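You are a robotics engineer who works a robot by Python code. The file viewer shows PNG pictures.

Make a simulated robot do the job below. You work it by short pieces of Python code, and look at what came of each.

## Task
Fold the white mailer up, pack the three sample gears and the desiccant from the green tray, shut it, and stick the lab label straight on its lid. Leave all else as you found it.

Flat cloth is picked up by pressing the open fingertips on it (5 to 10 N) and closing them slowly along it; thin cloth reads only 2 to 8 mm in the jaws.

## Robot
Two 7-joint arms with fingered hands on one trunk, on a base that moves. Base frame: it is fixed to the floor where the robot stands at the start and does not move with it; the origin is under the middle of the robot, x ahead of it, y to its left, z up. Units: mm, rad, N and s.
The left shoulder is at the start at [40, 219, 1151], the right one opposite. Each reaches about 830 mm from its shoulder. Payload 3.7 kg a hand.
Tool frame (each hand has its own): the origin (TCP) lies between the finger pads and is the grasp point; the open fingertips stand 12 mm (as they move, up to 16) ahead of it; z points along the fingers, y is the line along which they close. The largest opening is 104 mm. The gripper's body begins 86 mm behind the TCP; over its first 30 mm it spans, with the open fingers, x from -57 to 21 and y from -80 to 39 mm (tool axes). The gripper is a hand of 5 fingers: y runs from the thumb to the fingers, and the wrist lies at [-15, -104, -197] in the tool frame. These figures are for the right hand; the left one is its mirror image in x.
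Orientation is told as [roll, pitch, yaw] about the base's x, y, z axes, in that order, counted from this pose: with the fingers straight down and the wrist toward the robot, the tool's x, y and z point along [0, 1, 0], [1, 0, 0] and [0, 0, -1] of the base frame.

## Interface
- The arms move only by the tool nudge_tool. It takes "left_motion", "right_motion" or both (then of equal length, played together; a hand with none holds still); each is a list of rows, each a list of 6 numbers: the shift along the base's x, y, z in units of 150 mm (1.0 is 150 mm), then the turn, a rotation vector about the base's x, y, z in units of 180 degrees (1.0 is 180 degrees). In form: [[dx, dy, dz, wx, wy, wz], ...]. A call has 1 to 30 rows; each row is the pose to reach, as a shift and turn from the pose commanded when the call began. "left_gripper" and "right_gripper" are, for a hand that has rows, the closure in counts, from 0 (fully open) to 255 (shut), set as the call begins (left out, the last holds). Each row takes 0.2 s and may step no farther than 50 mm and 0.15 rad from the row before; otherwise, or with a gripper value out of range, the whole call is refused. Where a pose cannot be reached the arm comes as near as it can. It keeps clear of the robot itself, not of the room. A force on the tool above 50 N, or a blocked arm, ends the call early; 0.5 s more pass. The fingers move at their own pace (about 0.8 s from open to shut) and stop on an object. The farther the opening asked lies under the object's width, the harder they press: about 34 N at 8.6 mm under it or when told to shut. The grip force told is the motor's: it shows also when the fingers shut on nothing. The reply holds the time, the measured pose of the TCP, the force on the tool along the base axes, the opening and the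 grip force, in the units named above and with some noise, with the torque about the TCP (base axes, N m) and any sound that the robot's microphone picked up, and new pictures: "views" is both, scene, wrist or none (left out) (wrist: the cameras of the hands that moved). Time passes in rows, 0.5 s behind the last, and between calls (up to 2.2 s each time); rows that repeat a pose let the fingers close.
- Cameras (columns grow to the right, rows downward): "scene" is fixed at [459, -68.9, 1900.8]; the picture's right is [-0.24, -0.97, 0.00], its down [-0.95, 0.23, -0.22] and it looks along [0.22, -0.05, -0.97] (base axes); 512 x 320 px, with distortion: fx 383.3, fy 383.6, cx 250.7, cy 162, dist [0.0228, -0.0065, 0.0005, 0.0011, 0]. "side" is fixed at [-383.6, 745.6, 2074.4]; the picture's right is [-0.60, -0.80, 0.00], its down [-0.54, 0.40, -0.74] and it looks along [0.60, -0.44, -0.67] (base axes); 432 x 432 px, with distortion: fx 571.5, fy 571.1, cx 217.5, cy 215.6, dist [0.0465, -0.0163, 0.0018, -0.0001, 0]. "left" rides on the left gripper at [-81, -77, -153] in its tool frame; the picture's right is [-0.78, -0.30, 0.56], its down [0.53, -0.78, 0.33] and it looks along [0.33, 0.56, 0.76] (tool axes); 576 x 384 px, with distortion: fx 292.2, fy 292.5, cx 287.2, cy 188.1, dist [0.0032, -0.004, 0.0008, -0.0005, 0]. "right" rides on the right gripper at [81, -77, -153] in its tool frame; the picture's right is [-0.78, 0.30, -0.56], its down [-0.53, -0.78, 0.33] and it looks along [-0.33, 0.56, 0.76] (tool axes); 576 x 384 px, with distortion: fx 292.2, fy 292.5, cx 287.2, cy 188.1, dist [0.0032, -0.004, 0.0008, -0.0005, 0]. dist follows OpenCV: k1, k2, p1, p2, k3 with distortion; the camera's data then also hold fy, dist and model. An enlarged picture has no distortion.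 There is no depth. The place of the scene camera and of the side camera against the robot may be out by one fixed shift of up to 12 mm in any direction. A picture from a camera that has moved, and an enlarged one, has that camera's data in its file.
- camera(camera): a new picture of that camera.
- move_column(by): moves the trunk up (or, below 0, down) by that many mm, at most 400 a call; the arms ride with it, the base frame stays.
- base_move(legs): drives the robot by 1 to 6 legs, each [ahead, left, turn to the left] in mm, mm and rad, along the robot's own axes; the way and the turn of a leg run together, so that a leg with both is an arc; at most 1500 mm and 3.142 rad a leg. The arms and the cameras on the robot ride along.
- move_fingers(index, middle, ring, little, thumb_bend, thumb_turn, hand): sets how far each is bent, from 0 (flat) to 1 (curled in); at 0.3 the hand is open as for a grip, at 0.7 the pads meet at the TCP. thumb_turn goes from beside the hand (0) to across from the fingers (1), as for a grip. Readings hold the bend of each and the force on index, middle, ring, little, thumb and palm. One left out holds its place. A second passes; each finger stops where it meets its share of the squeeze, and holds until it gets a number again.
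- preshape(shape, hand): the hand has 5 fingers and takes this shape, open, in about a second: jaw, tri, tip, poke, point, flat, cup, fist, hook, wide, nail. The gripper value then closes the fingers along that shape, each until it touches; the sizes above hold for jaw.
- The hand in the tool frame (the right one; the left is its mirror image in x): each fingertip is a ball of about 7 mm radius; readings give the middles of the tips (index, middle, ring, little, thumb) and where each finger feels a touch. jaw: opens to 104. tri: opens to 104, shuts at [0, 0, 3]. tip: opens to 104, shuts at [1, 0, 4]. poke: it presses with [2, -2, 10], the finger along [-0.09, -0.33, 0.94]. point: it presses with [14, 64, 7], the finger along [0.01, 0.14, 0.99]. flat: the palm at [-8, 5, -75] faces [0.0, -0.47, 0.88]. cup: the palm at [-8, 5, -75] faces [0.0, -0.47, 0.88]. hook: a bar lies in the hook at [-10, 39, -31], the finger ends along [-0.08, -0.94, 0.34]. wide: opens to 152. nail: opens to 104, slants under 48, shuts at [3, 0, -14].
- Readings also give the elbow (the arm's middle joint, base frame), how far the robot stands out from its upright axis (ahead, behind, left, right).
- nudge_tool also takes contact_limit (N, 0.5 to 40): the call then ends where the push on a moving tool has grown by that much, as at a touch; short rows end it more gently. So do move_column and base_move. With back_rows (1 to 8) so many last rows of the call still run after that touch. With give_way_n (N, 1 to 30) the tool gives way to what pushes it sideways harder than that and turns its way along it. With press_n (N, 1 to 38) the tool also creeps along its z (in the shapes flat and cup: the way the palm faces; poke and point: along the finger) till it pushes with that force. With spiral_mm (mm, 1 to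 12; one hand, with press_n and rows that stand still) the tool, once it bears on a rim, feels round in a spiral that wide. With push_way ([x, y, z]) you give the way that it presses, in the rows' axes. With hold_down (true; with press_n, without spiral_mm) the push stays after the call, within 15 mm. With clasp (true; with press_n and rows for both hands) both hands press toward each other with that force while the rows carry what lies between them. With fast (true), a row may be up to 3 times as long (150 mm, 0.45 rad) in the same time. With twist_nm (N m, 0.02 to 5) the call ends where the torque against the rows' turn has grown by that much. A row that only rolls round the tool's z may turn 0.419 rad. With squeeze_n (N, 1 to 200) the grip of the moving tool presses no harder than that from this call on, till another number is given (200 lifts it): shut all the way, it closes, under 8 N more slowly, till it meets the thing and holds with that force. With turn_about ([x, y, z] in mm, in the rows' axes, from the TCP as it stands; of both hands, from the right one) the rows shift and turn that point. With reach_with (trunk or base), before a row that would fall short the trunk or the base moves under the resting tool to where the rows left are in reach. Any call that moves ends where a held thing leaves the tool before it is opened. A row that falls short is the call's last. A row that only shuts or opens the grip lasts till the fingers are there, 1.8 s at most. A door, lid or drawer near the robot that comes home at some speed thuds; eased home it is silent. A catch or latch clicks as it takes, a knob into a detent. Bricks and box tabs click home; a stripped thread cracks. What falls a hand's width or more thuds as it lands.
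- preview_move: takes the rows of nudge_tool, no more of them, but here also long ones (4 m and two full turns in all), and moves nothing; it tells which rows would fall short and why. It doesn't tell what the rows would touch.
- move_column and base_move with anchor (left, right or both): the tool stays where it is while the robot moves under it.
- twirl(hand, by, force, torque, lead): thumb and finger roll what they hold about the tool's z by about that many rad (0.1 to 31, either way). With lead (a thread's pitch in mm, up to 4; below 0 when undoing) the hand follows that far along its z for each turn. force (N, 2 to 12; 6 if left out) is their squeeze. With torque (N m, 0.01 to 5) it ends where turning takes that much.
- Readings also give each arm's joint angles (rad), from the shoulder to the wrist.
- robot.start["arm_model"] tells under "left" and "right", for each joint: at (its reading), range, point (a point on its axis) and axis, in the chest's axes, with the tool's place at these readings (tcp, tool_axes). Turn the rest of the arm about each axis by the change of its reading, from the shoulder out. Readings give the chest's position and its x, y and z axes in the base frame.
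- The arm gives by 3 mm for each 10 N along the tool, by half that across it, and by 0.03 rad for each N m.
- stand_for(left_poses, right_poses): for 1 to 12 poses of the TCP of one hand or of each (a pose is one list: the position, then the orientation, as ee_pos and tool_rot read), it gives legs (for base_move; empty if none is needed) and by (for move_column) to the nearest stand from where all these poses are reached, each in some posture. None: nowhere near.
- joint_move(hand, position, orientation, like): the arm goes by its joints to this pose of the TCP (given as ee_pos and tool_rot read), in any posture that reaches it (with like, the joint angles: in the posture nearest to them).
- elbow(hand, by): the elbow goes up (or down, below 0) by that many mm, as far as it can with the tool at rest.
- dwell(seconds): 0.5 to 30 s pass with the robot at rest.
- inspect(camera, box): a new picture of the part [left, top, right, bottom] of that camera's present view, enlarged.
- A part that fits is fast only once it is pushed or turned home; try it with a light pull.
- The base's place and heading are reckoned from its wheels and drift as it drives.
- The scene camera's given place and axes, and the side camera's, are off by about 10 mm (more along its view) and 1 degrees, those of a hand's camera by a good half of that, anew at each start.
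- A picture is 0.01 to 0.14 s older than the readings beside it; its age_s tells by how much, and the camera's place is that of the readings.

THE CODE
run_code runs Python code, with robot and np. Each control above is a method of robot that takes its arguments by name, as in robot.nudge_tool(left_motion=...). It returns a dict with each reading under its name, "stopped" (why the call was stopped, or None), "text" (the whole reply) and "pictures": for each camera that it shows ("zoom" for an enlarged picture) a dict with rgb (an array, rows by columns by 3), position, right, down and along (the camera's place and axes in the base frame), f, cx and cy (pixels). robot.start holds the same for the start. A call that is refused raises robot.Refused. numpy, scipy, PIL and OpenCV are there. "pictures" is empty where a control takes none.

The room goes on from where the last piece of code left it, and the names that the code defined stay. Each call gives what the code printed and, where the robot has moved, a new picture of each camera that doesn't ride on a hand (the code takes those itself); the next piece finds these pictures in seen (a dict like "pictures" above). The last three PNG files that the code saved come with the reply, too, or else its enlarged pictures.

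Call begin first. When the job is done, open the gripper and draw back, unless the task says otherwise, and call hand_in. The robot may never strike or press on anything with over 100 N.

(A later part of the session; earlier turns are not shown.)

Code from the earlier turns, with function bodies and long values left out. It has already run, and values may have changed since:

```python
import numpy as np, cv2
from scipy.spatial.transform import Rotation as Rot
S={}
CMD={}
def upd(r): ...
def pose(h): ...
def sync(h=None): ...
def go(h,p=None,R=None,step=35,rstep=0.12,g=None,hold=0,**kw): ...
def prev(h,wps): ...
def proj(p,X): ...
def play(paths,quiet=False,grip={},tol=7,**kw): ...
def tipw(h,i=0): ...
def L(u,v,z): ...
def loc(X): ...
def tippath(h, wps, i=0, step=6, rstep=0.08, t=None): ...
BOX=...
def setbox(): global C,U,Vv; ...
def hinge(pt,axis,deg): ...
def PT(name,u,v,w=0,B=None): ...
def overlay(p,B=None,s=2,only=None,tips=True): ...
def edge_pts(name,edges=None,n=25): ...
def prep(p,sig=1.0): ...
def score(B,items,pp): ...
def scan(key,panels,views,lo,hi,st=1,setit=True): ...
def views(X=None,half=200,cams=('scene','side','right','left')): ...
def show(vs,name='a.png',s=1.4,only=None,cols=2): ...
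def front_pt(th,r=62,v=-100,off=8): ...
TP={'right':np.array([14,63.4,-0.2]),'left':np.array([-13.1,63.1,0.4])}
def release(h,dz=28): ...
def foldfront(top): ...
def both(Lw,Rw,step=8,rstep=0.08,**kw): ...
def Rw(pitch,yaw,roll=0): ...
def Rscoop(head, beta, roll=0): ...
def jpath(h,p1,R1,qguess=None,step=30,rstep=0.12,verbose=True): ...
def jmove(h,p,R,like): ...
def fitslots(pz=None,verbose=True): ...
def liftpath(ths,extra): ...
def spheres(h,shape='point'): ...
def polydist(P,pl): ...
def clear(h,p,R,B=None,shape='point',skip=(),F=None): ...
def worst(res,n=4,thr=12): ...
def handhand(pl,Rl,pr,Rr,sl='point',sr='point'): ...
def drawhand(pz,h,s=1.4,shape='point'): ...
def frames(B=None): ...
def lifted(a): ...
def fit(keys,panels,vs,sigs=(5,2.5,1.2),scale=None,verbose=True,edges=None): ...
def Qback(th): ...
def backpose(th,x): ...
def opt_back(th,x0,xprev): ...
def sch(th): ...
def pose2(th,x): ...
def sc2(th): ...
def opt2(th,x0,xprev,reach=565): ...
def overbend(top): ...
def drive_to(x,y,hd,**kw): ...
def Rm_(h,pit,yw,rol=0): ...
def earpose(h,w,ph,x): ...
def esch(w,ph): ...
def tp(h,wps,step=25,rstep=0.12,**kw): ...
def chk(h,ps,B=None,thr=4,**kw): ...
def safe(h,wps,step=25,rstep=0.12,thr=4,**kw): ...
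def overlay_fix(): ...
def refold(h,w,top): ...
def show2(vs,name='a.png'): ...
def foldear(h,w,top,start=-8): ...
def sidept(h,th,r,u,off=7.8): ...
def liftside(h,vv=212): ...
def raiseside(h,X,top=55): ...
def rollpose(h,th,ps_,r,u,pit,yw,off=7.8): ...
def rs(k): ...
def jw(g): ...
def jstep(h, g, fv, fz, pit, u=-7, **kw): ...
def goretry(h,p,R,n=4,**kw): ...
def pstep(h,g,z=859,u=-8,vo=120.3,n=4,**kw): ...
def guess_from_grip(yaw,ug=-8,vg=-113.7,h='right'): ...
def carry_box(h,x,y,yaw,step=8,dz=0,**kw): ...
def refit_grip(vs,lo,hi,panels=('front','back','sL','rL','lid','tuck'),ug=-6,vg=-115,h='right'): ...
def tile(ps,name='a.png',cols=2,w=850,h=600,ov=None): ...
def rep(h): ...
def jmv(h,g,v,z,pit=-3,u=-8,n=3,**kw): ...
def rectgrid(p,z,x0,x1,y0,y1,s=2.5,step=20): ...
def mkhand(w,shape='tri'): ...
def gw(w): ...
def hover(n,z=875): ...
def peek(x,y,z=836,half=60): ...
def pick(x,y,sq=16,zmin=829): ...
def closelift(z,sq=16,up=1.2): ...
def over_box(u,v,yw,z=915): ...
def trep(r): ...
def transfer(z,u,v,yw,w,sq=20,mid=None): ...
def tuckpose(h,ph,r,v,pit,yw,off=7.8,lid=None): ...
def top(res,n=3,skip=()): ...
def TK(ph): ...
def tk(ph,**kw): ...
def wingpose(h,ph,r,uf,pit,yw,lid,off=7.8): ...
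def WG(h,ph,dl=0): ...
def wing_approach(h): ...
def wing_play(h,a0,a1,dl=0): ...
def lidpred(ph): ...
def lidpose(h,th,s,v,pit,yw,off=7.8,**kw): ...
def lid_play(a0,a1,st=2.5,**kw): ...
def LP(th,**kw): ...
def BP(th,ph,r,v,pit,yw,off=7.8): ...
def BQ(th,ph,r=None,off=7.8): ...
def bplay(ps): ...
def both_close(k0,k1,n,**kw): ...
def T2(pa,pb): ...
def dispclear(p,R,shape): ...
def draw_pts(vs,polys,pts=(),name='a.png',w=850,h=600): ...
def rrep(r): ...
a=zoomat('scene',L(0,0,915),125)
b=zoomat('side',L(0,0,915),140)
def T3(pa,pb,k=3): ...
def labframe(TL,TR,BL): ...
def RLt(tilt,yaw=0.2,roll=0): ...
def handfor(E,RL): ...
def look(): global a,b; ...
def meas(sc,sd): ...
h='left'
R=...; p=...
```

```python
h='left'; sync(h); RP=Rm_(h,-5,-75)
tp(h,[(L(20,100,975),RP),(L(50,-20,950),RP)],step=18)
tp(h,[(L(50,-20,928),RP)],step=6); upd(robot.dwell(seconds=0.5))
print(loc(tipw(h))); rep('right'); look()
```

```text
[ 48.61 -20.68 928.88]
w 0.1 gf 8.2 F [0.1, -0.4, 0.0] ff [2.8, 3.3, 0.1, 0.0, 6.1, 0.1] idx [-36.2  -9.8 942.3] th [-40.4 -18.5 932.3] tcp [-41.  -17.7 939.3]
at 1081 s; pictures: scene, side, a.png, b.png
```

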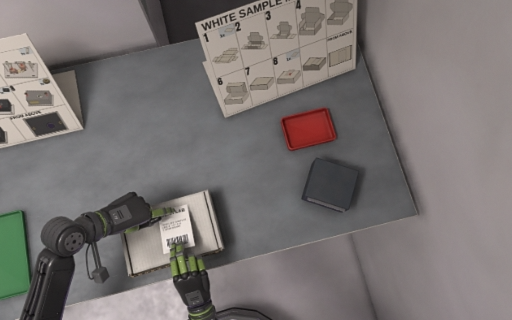

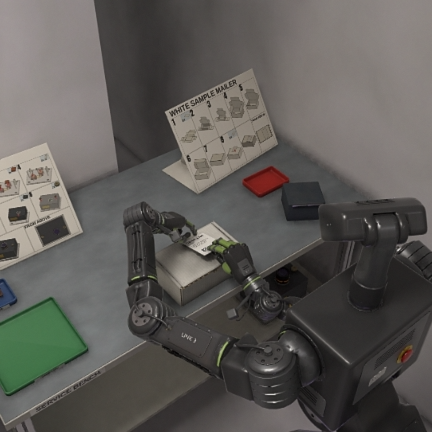

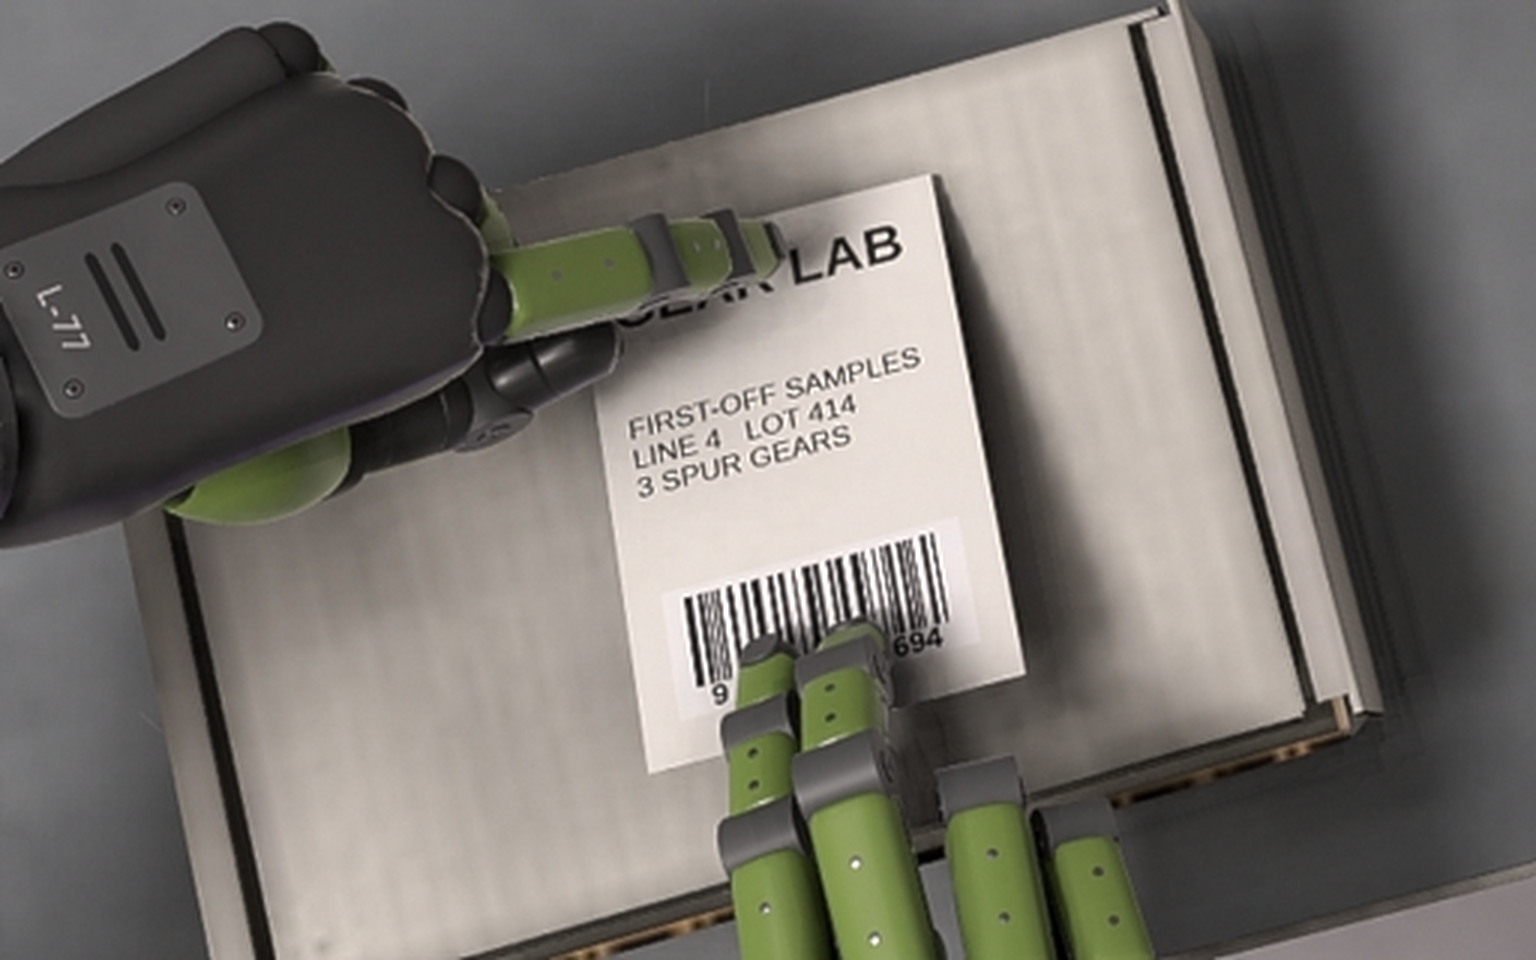

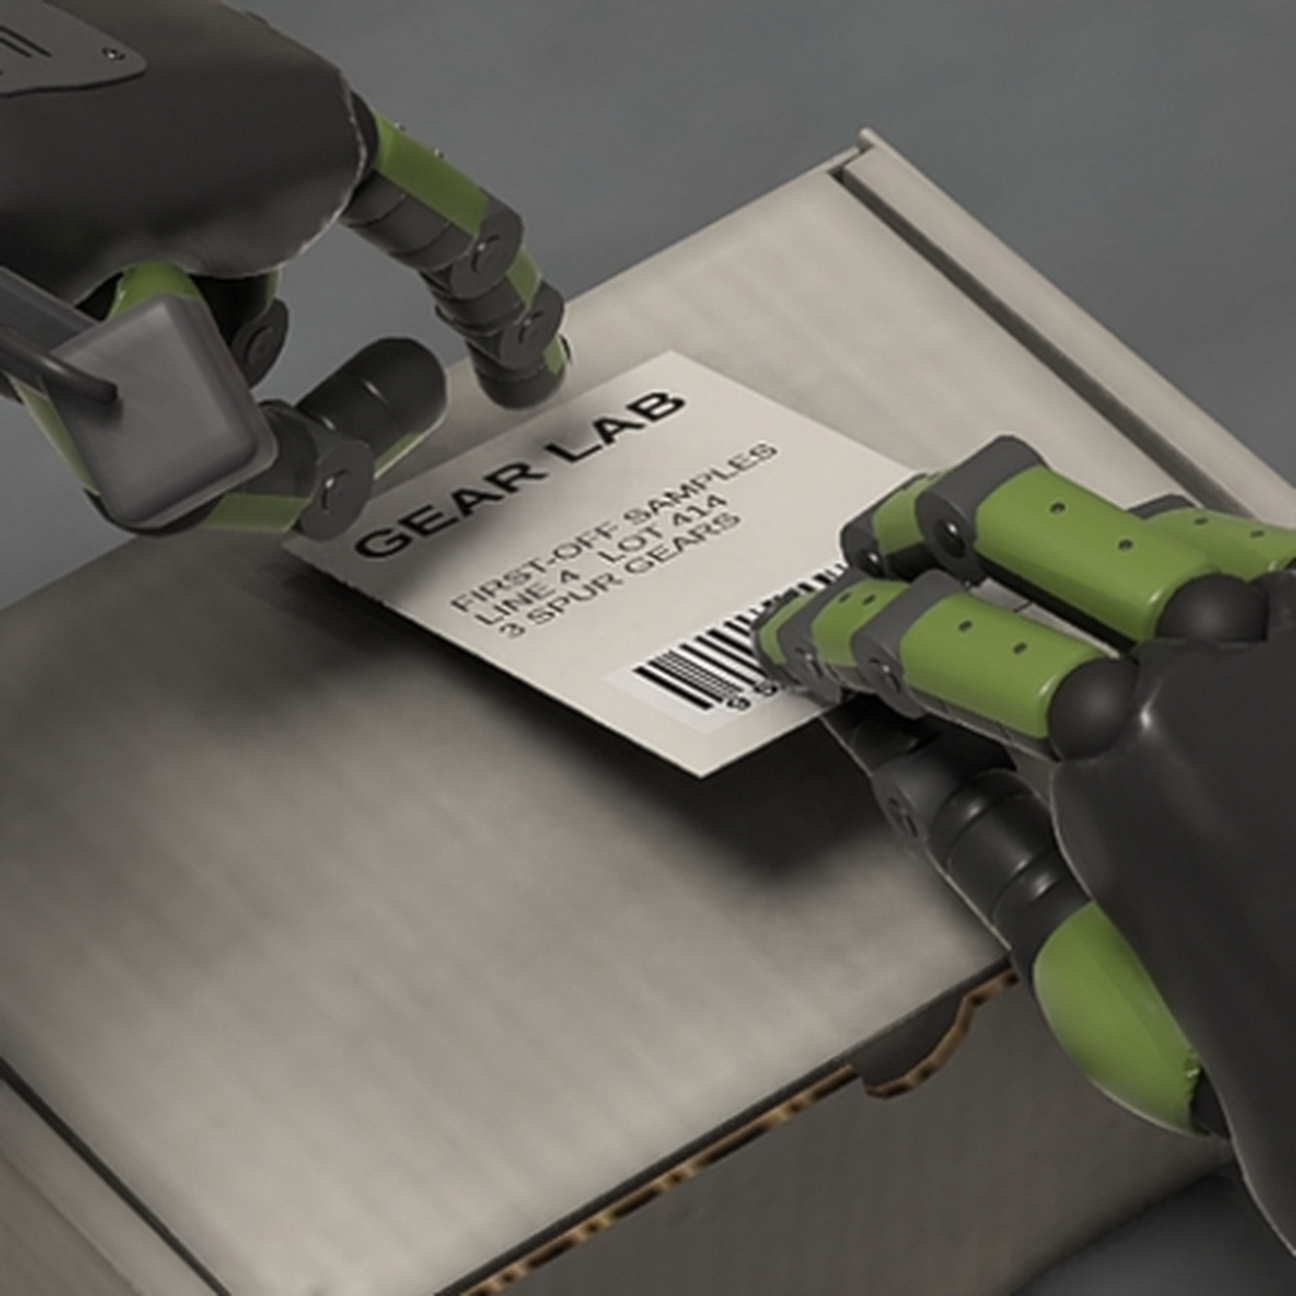

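```python
from scipy.optimize import least_squares
LC={'TL':(0,38,0),'TR':(0,-38,0),'BL':(-114,38,0),'BR':(-114,-38,0)}
def fitlab(sc,sd,k=3):
    def f(x):
        E=L(*x[:3]); RL=RLt(x[4],x[3],x[5]); r=[]
        for pic,ob in ((a,sc),(b,sd)):
            for n,uv in ob.items(): r+=list(proj(pic,E+RL@np.array(LC[n]))[0]-(np.array(uv)/k-0.5+0.5/k))
        return r
    s=least_squares(f,[58,-20,900,0,15,0]); x=s.x
    print('edge',x[:3].round(1),'yaw %.2f tilt %.1f roll %.1f'%tuple(x[3:]),'res',np.abs(s.fun).max().round(2)); return L(*x[:3]),RLt(x[4],x[3],x[5])
fitlab({'TL':(566,271),'TR':(919,174),'BL':(648,776),'BR':(1024,669)},{'TL':(273,558),'TR':(656,356),'BL':(705,780)})
E0,RL0=fitlab({'TR':(931,174),'BL':(648,773),'BR':(1025,673)},{'TL':(281,543),'TR':(670,351),'BL':(700,777)})
X,e=T3((748,254),(521,368)); print(loc(X),e,loc(tipw('left')))
```

```text
edge [ 58.3 -20.4 902.3] yaw 0.91 tilt 18.7 roll 1.7 res 0.65
edge [ 58.5 -22.8 902.8] yaw -0.38 tilt 18.3 roll 2.1 res 0.51
[ 47.75 -23.91 927.16] 0.032780641283901034 [ 48.61 -20.68 928.88]
at 1081 s; pictures: none, as the robot has not moved
```

```python
P0,RH0=CMD['right']
p,R=handfor(L(58.5,-21,897),RLt(17.8,yaw=0.1,roll=0.8))
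print(loc(p))
go('right',p,R,step=1.5,rstep=0.01,quiet=True,contact_limit=3); print(S['stopped']); upd(robot.dwell(seconds=0.5)); rep('right')
look()
```

```text
[-43.   -17.16 932.7 ]
None
w 0.1 gf 7.9 F [-0.2, 0.9, 0.4] ff [2.8, 3.5, 0.0, 0.0, 6.1, 0.0] idx [-35.3  -8.8 935.3] th [-39.4 -17.8 925.6] tcp [-40.1 -16.9 932.5]
at 1083 s; pictures: scene, side, a.png, b.png
```

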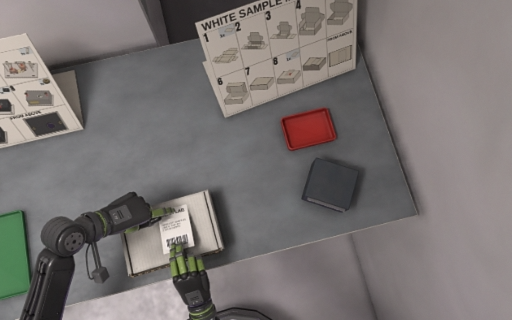

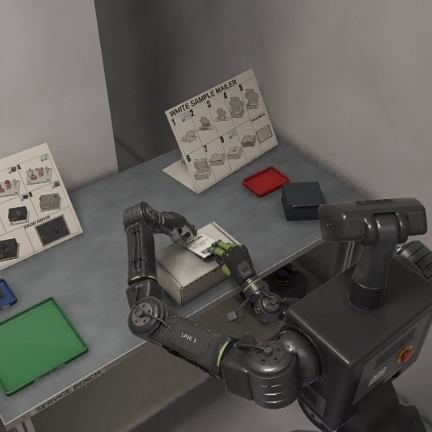

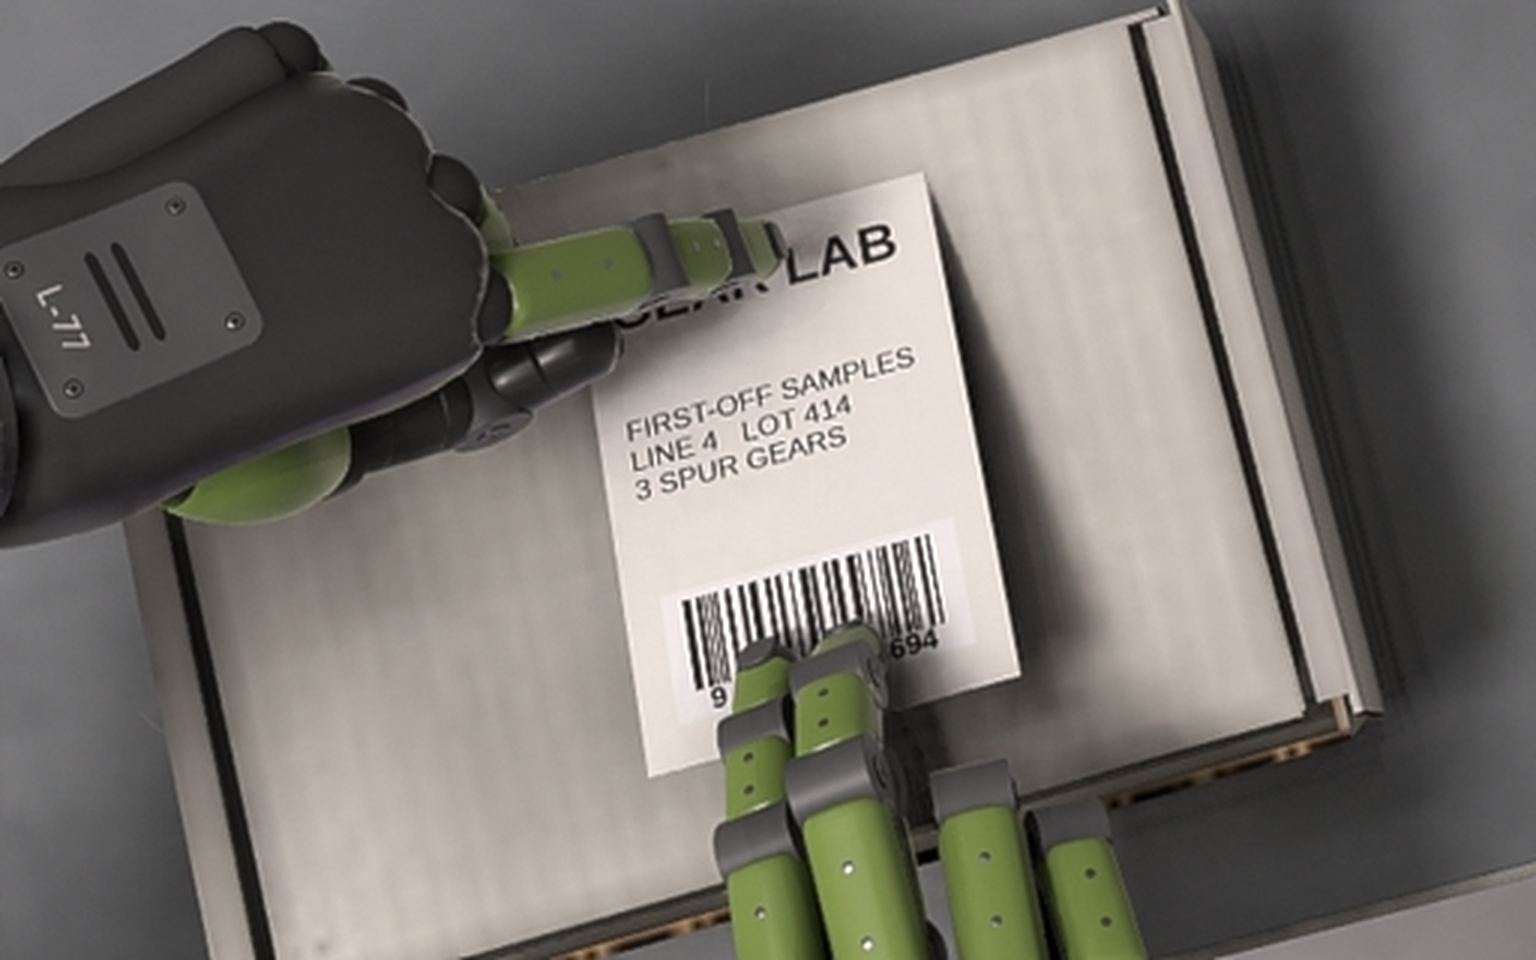

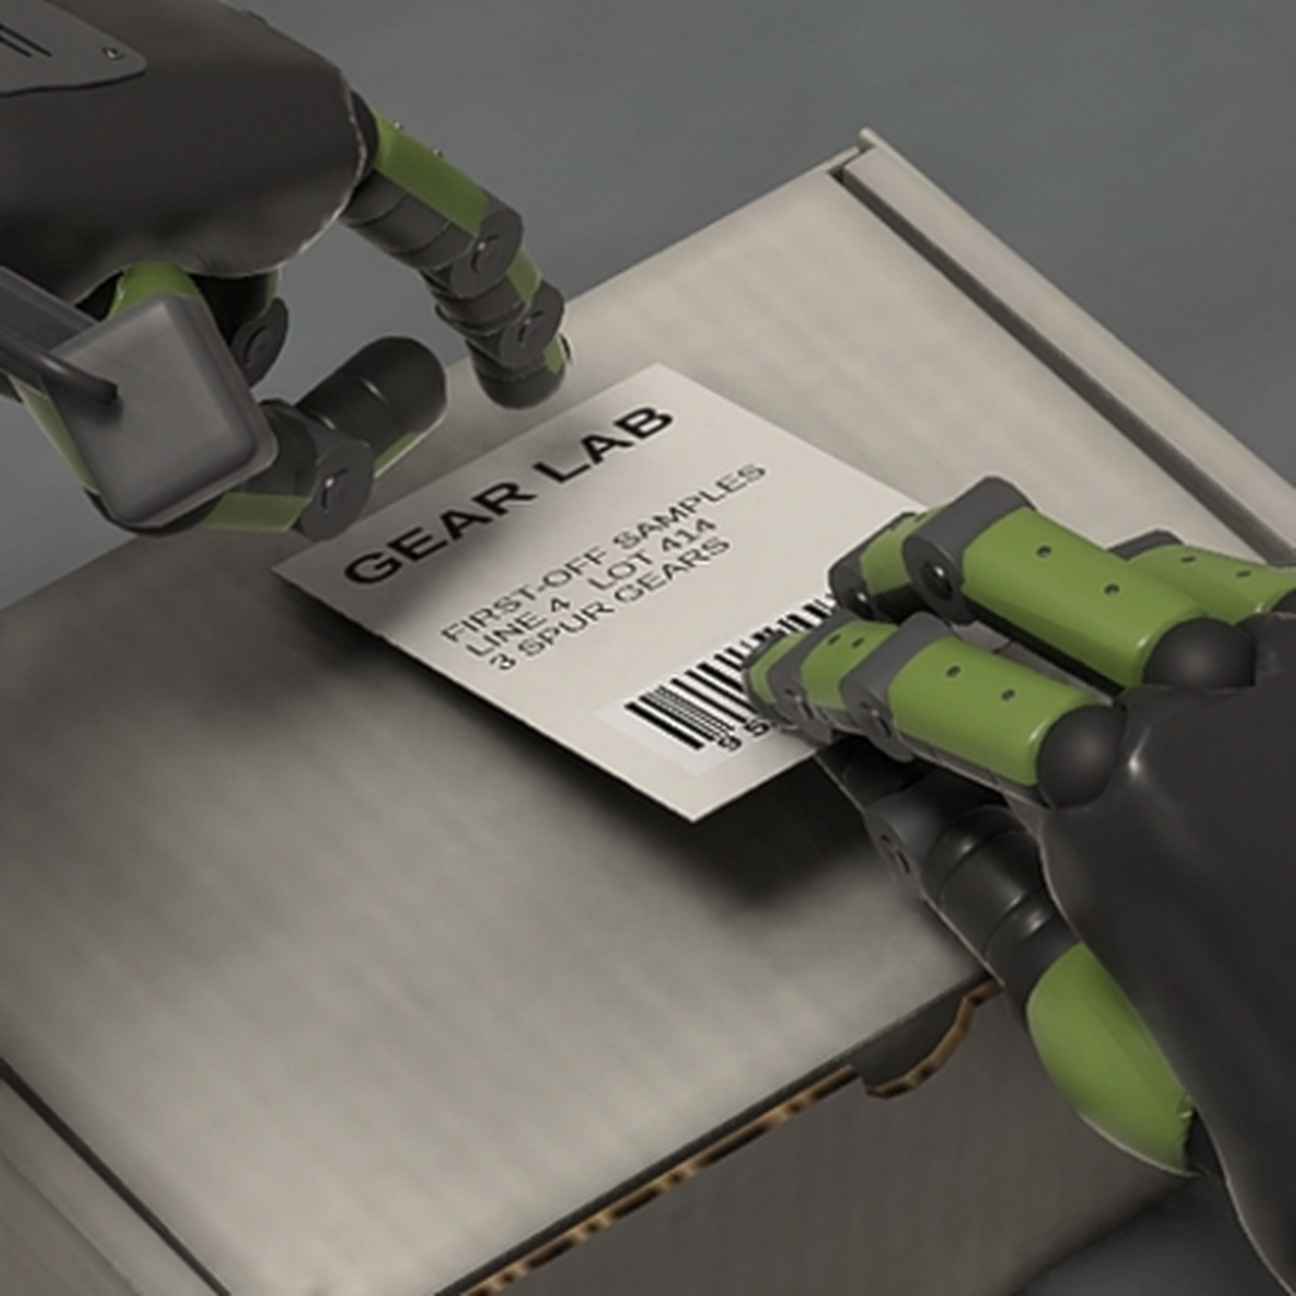

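```python
E0,RL0=fitlab({'TR':(923,172),'BL':(648,777),'BR':(1021,674)},{'TL':(271,570),'TR':(660,363),'BL':(693,822)})
print(top(clear('right',pose('right')[0]-[0,0,2],pose('right')[1],shape=mkhand(0)),4))
```

```text
edge [ 59.4 -21.3 898.9] yaw -0.47 tilt 16.8 roll 0.0 res 0.47
[(9, 'th2', 'front'), (11, 'th2', 'lid'), (12, 'th2', 'tuck'), (13, 'th1', 'front')]
at 1083 s; pictures: none, as the robot has not moved
```

```python
h='left'
tp(h,[(L(54,-17.5,918),RP)],step=3); upd(robot.dwell(seconds=0.5)); print(loc(tipw(h)))
r=tp(h,[(L(54,-17.5,903),RP)],step=1,contact_limit=1.2); print(r['stopped'],loc(tipw(h)),S['left_ft_force'],S['left_finger forces'])
r=play({h:[CMD[h]]*4},press_n=2,push_way=[0,0,-1],hold_down=True,quiet=True); print(r['text']); print(loc(tipw(h))); rep('right')
look()
```

```text
[ 52.65 -17.55 920.18]
stopped in row 13 (left hand): the force on the tool changed by as much as was asked; the commanded pose now lies on the row's line, as far along as the tool got [ 53.51 -17.79 909.48] [-0.1, 1.0, 1.0] [1.3, 0.1, 0.0, 0.0, 0.1, 0.0]
clock: 1089.3
left_ee_pos: [609.0, 159.6, 903.0]
left_tool_rot: [0.002, -0.091, -1.265]
left_ft_force: [0.4, 0.4, 1.9]
left_mean force: [0.02, 0.12, 0.8]
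left_still pressing with: 2
left_torque: [-0.15, 0.0, 0.05]
left_width: 0.2
left_grip_force: 0.1
left_shape: point
left_bend: [0.29, 1.0, 1.0, 1.0, 0.98, 0.87]
left_finger forces: [2.1, 0.0, 0.0, 0.1, 0.0, 0.0]
left_fingertips: [[-13.4, 63.1, -0.4], [9.7, -7.0, -58.2], [24.2, -10.4, -62.1], [37.5, -10.0, -67.3], [-17.9, 29.5, -27.8]]
left_touch: [[-15.3, 62.6, 4.5], -, -, -, -]
left_joint angles: [1.243, 0.281, -0.984, 0.937, 1.555, -1.236, -0.848]
left_elbow: [317.5, 394.6, 1049.2]
right_ee_pos: [521.0, 92.4, 932.5]
right_tool_rot: [-0.087, -1.324, 0.141]
right_ft_force: [0.4, -0.1, -0.1]
right_mean force: [-0.12, -0.07, -0.19]
right_torque: [0.0, -0.02, 0.01]
right_width: 0.1
right_grip_force: 8.4
right_shape: tri
right_bend: [0.7, 0.71, 1.0, 1.0, 0.69, 1.0]
right_finger forces: [3.0, 3.1, 0.0, 0.0, 6.2, 0.0]
right_fingertips: [[9.2, 4.4, 3.8], [-8.6, 3.6, 2.8], [-25.4, -3.8, -65.0], [-35.9, -5.0, -71.0], [-0.8, -6.6, 2.3]]
right_touch: [[8.6, -0.8, 3.7], [-9.1, -3.0, 2.6], -, -, [0.1, -2.3, 2.4]]
right_joint angles: [0.222, 0.18, -0.853, 1.792, -1.618, -0.848, 1.599]
right_elbow: [128.8, -168.8, 834.1]
left joints allow a turn about the tool's z of: [0.349, -2.793]
trunk travel left (down, up): [-375.0, 96.0]
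robot x, y, heading: [-0.6, 86.5, 0.047]
stands out: [681.0, 359.0, 370.0, 327.0]
chest position: [-3.4, 87.4, 1137.1]
chest axes: [[0.9989, 0.0472, -0.002], [-0.0472, 0.9989, -0.0003], [0.002, 0.0004, 1.0]]
[ 53.81 -17.69 909.11]
w 0.1 gf 8.4 F [0.4, -0.1, -0.1] ff [3.0, 3.1, 0.0, 0.0, 6.2, 0.0] idx [-35.7  -7.5 935.6] th [-39.7 -17.8 925.6] tcp [-40.4 -16.9 932.5]
at 1089 s; pictures: scene, side, a.png, b.png
```

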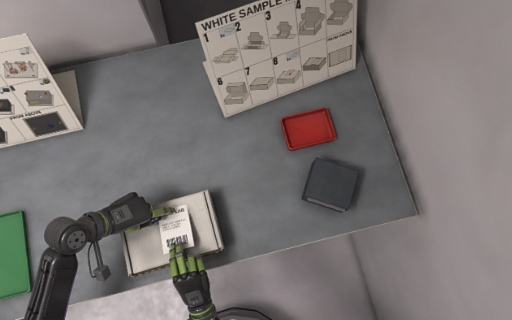

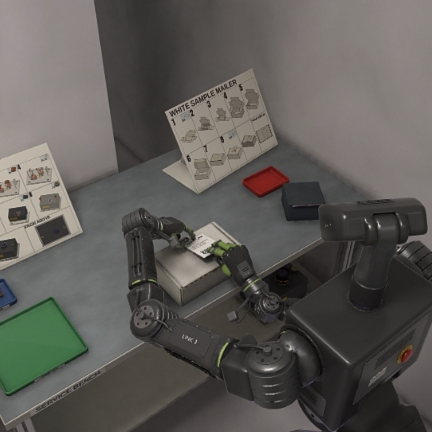

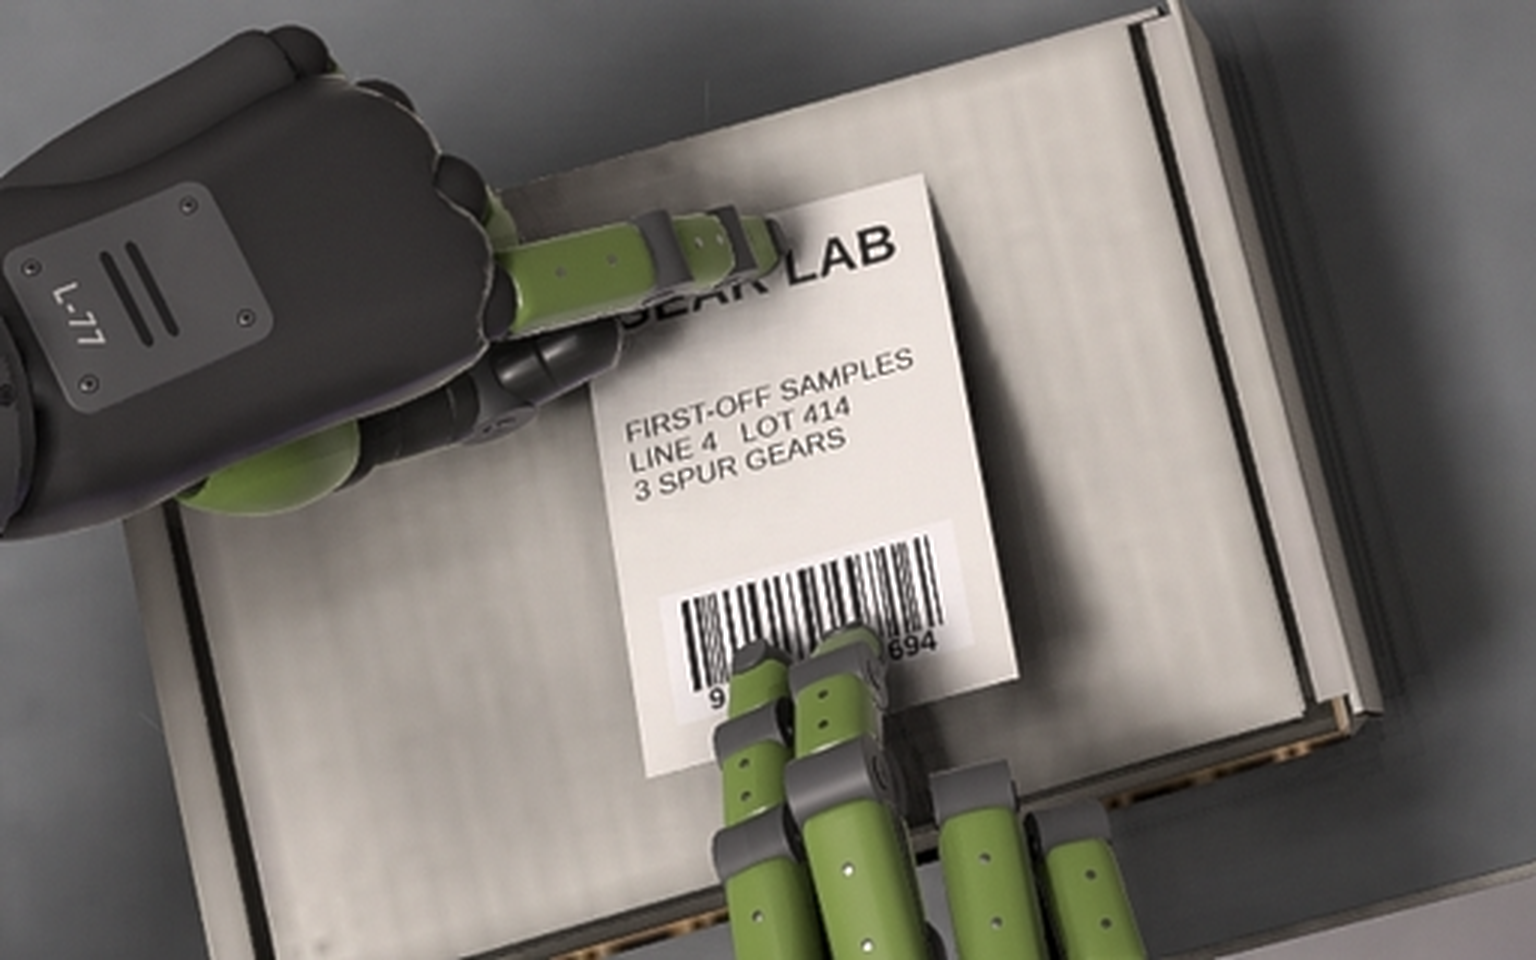

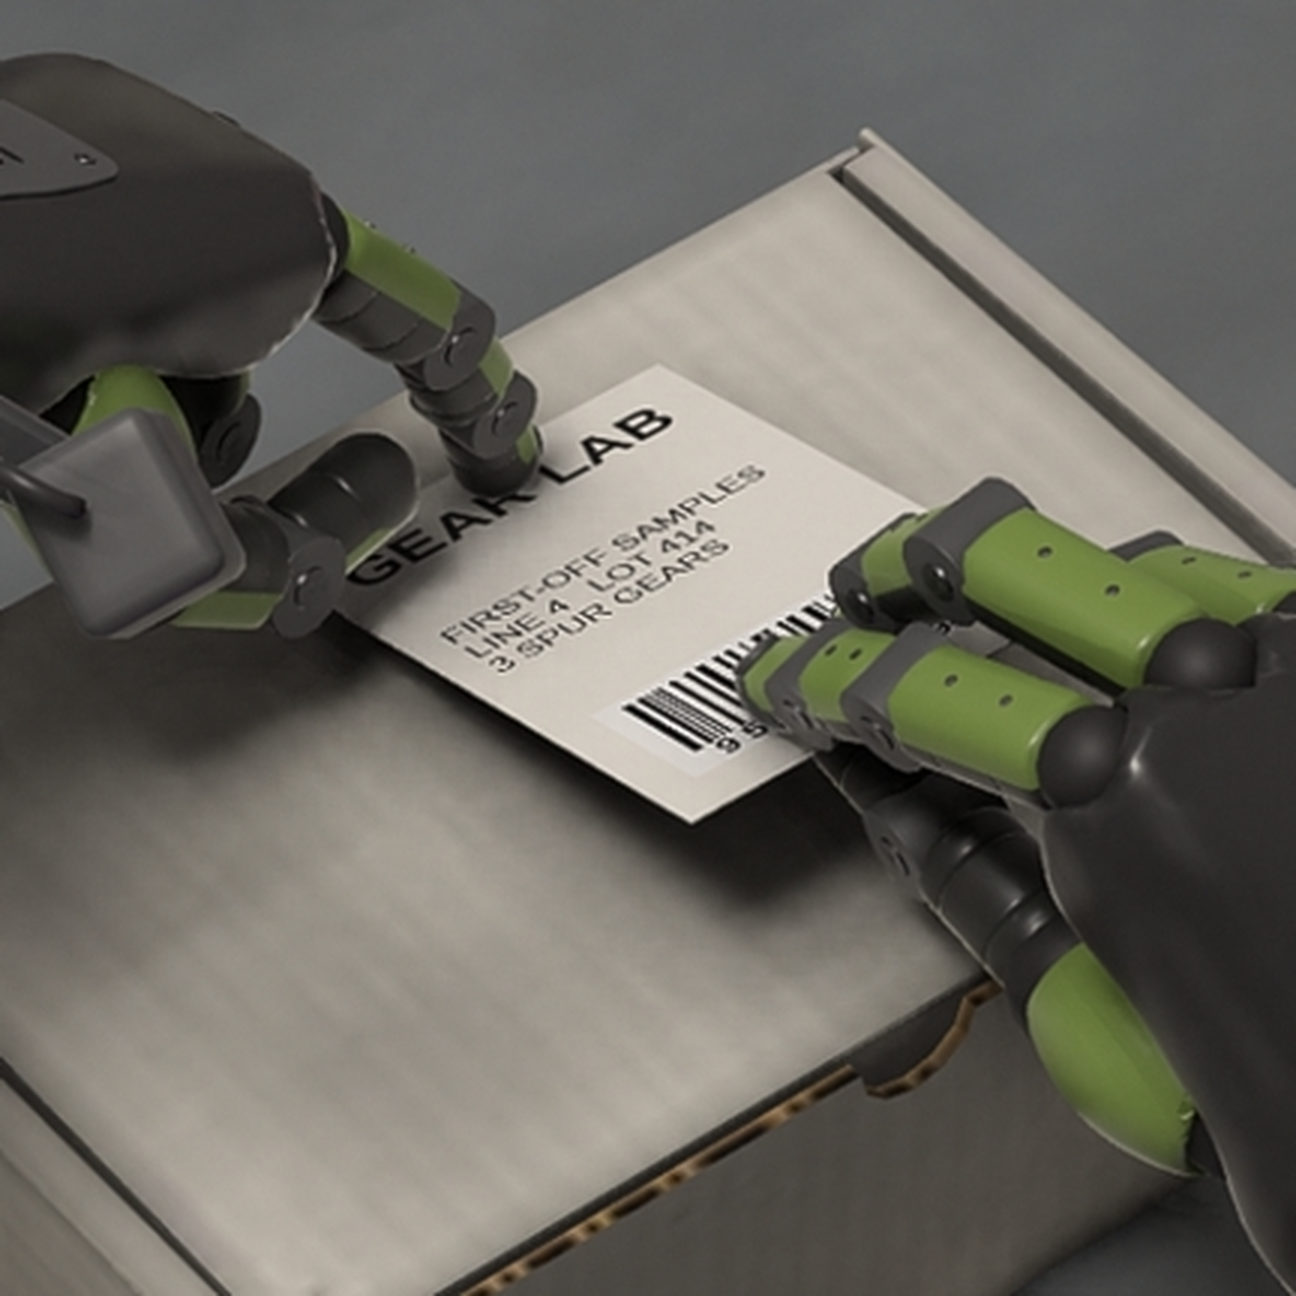

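```python
fitlab({'TR':(923,174),'BL':(645,777),'BR':(1019,678)},{'TR':(659,365),'BL':(691,824)})
p,R=CMD['right']; go('right',p-1.7*Vv+[0,0,-3]-0.6*U,R,step=1,quiet=True,hold=2); rep('right'); print(S['left_finger forces'],S.get('left_still pressing with'))
look()
```

```text
edge [ 59.3 -21.  899.1] yaw -0.62 tilt 16.5 roll 0.6 res 0.58
w 0.1 gf 8.3 F [-1.2, -0.8, 0.6] ff [3.1, 3.2, 0.1, 0.0, 6.5, 0.0] idx [-37.   -9.3 933. ] th [-41.  -19.5 923. ] tcp [-41.7 -18.6 929.9]
[1.9, 0.0, 0.0, 0.1, 0.1, 0.0] 2
at 1091 s; pictures: scene, side, a.png, b.png
```

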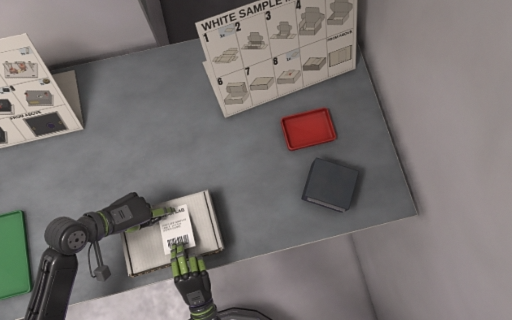

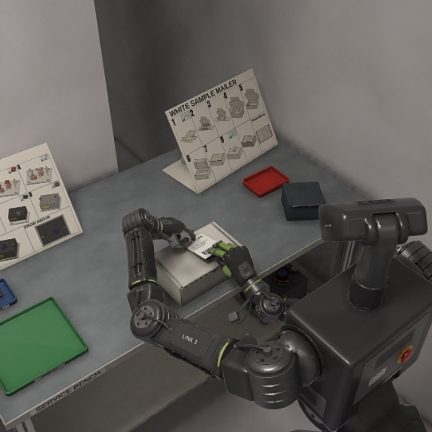

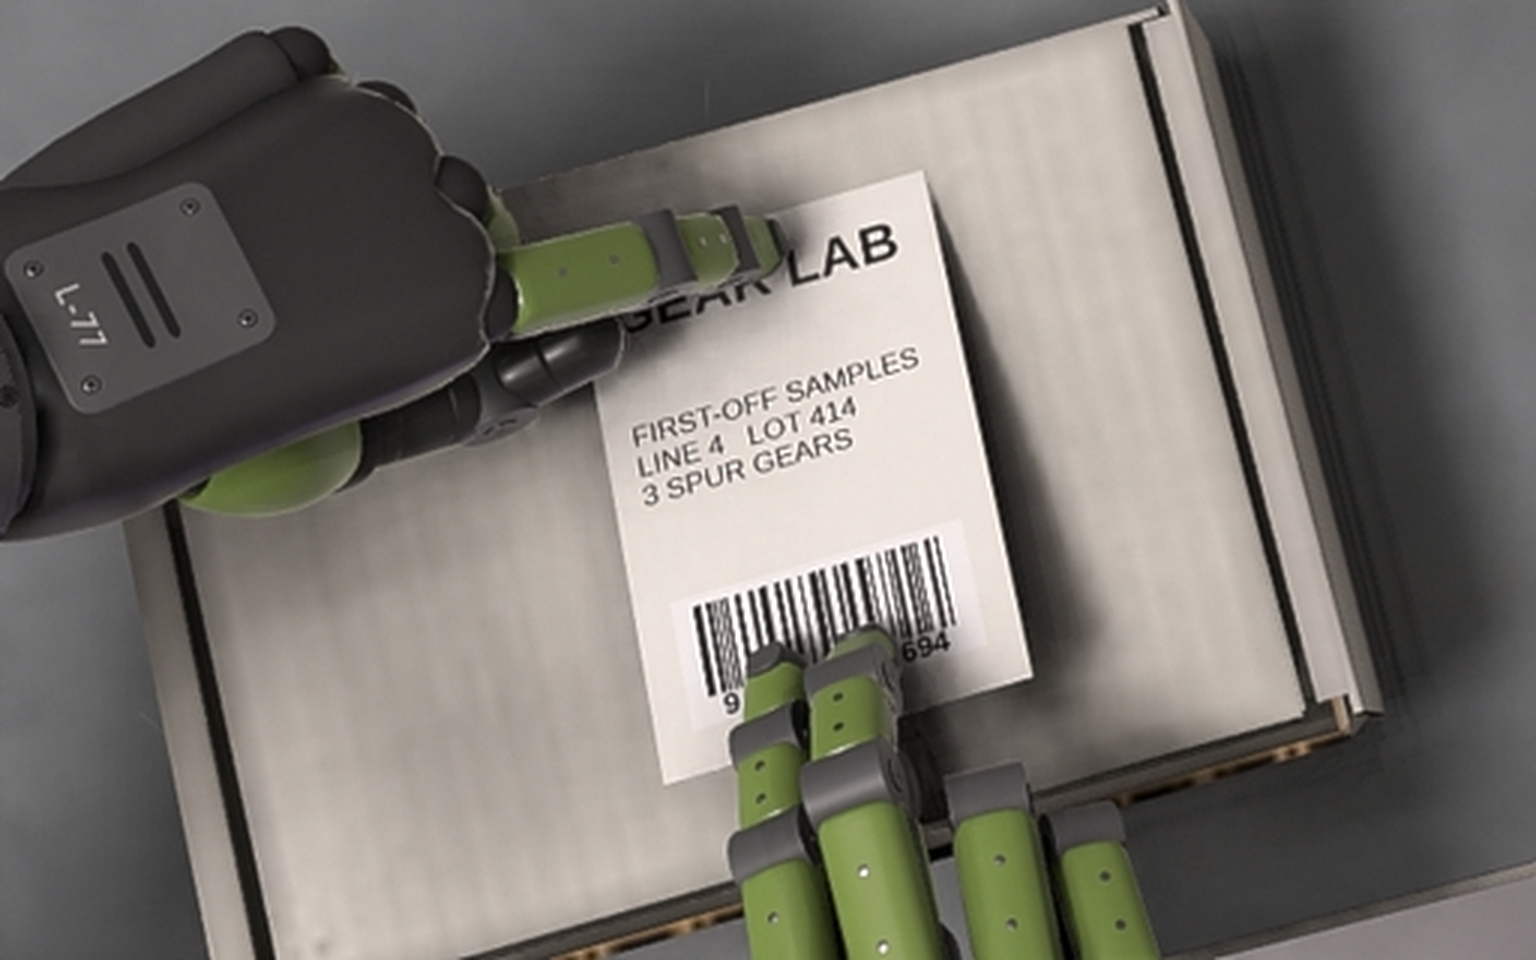

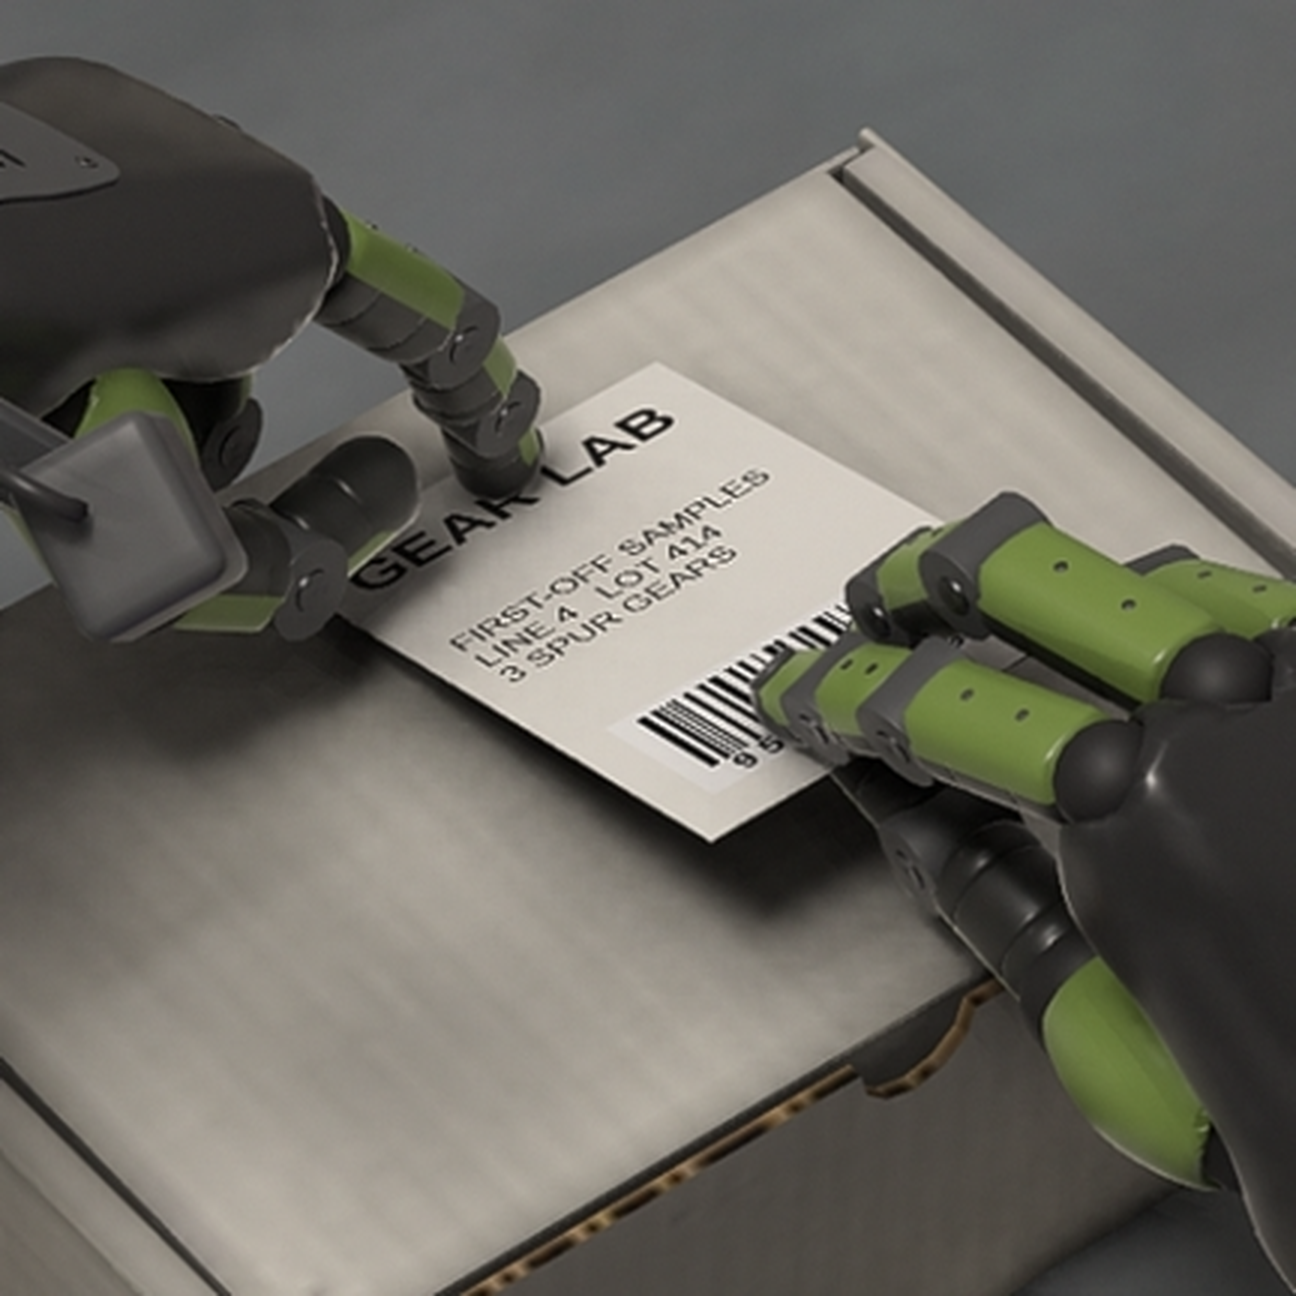

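```python
E0,RL0=fitlab({'TR':(922,170),'BL':(664,785),'BR':(1032,677)},{'TR':(657,362),'BL':(712,842)})
yaw=Rot.from_matrix(RL0).as_euler('ZYX',degrees=True)[0]-BOX['yaw']
if abs(yaw-0.2)<1.0:
    r=upd(robot.move_fingers(index=0.63,middle=0.63,hand='right')); rep('right'); print(r['stopped'],S['right_bend'],S['right_fingertips'],S['left_finger forces'])
    look()
```

```text
edge [ 59. -21. 899.] yaw 0.59 tilt 14.8 roll -0.0 res 0.25
w 8.9 gf 0.1 F [0.2, -0.2, 0.0] ff [0.1, 0.0, 0.1, 0.0, 0.2, 0.0] idx [-33.4  -7.8 941.3] th [-40.5 -19.  920.9] tcp [-41.2 -18.4 929.6]
None [0.64, 0.64, 1.0, 1.0, 0.69, 1.0] [[10.2, 13.5, 4.9], [-8.1, 14.0, 5.3], [-25.4, -3.8, -65.0], [-35.6, -5.3, -70.9], [-0.4, -8.3, 2.8]] [2.3, 0.0, 0.0, 0.0, 0.0, 0.0]
at 1092 s; pictures: scene, side, a.png, b.png
```

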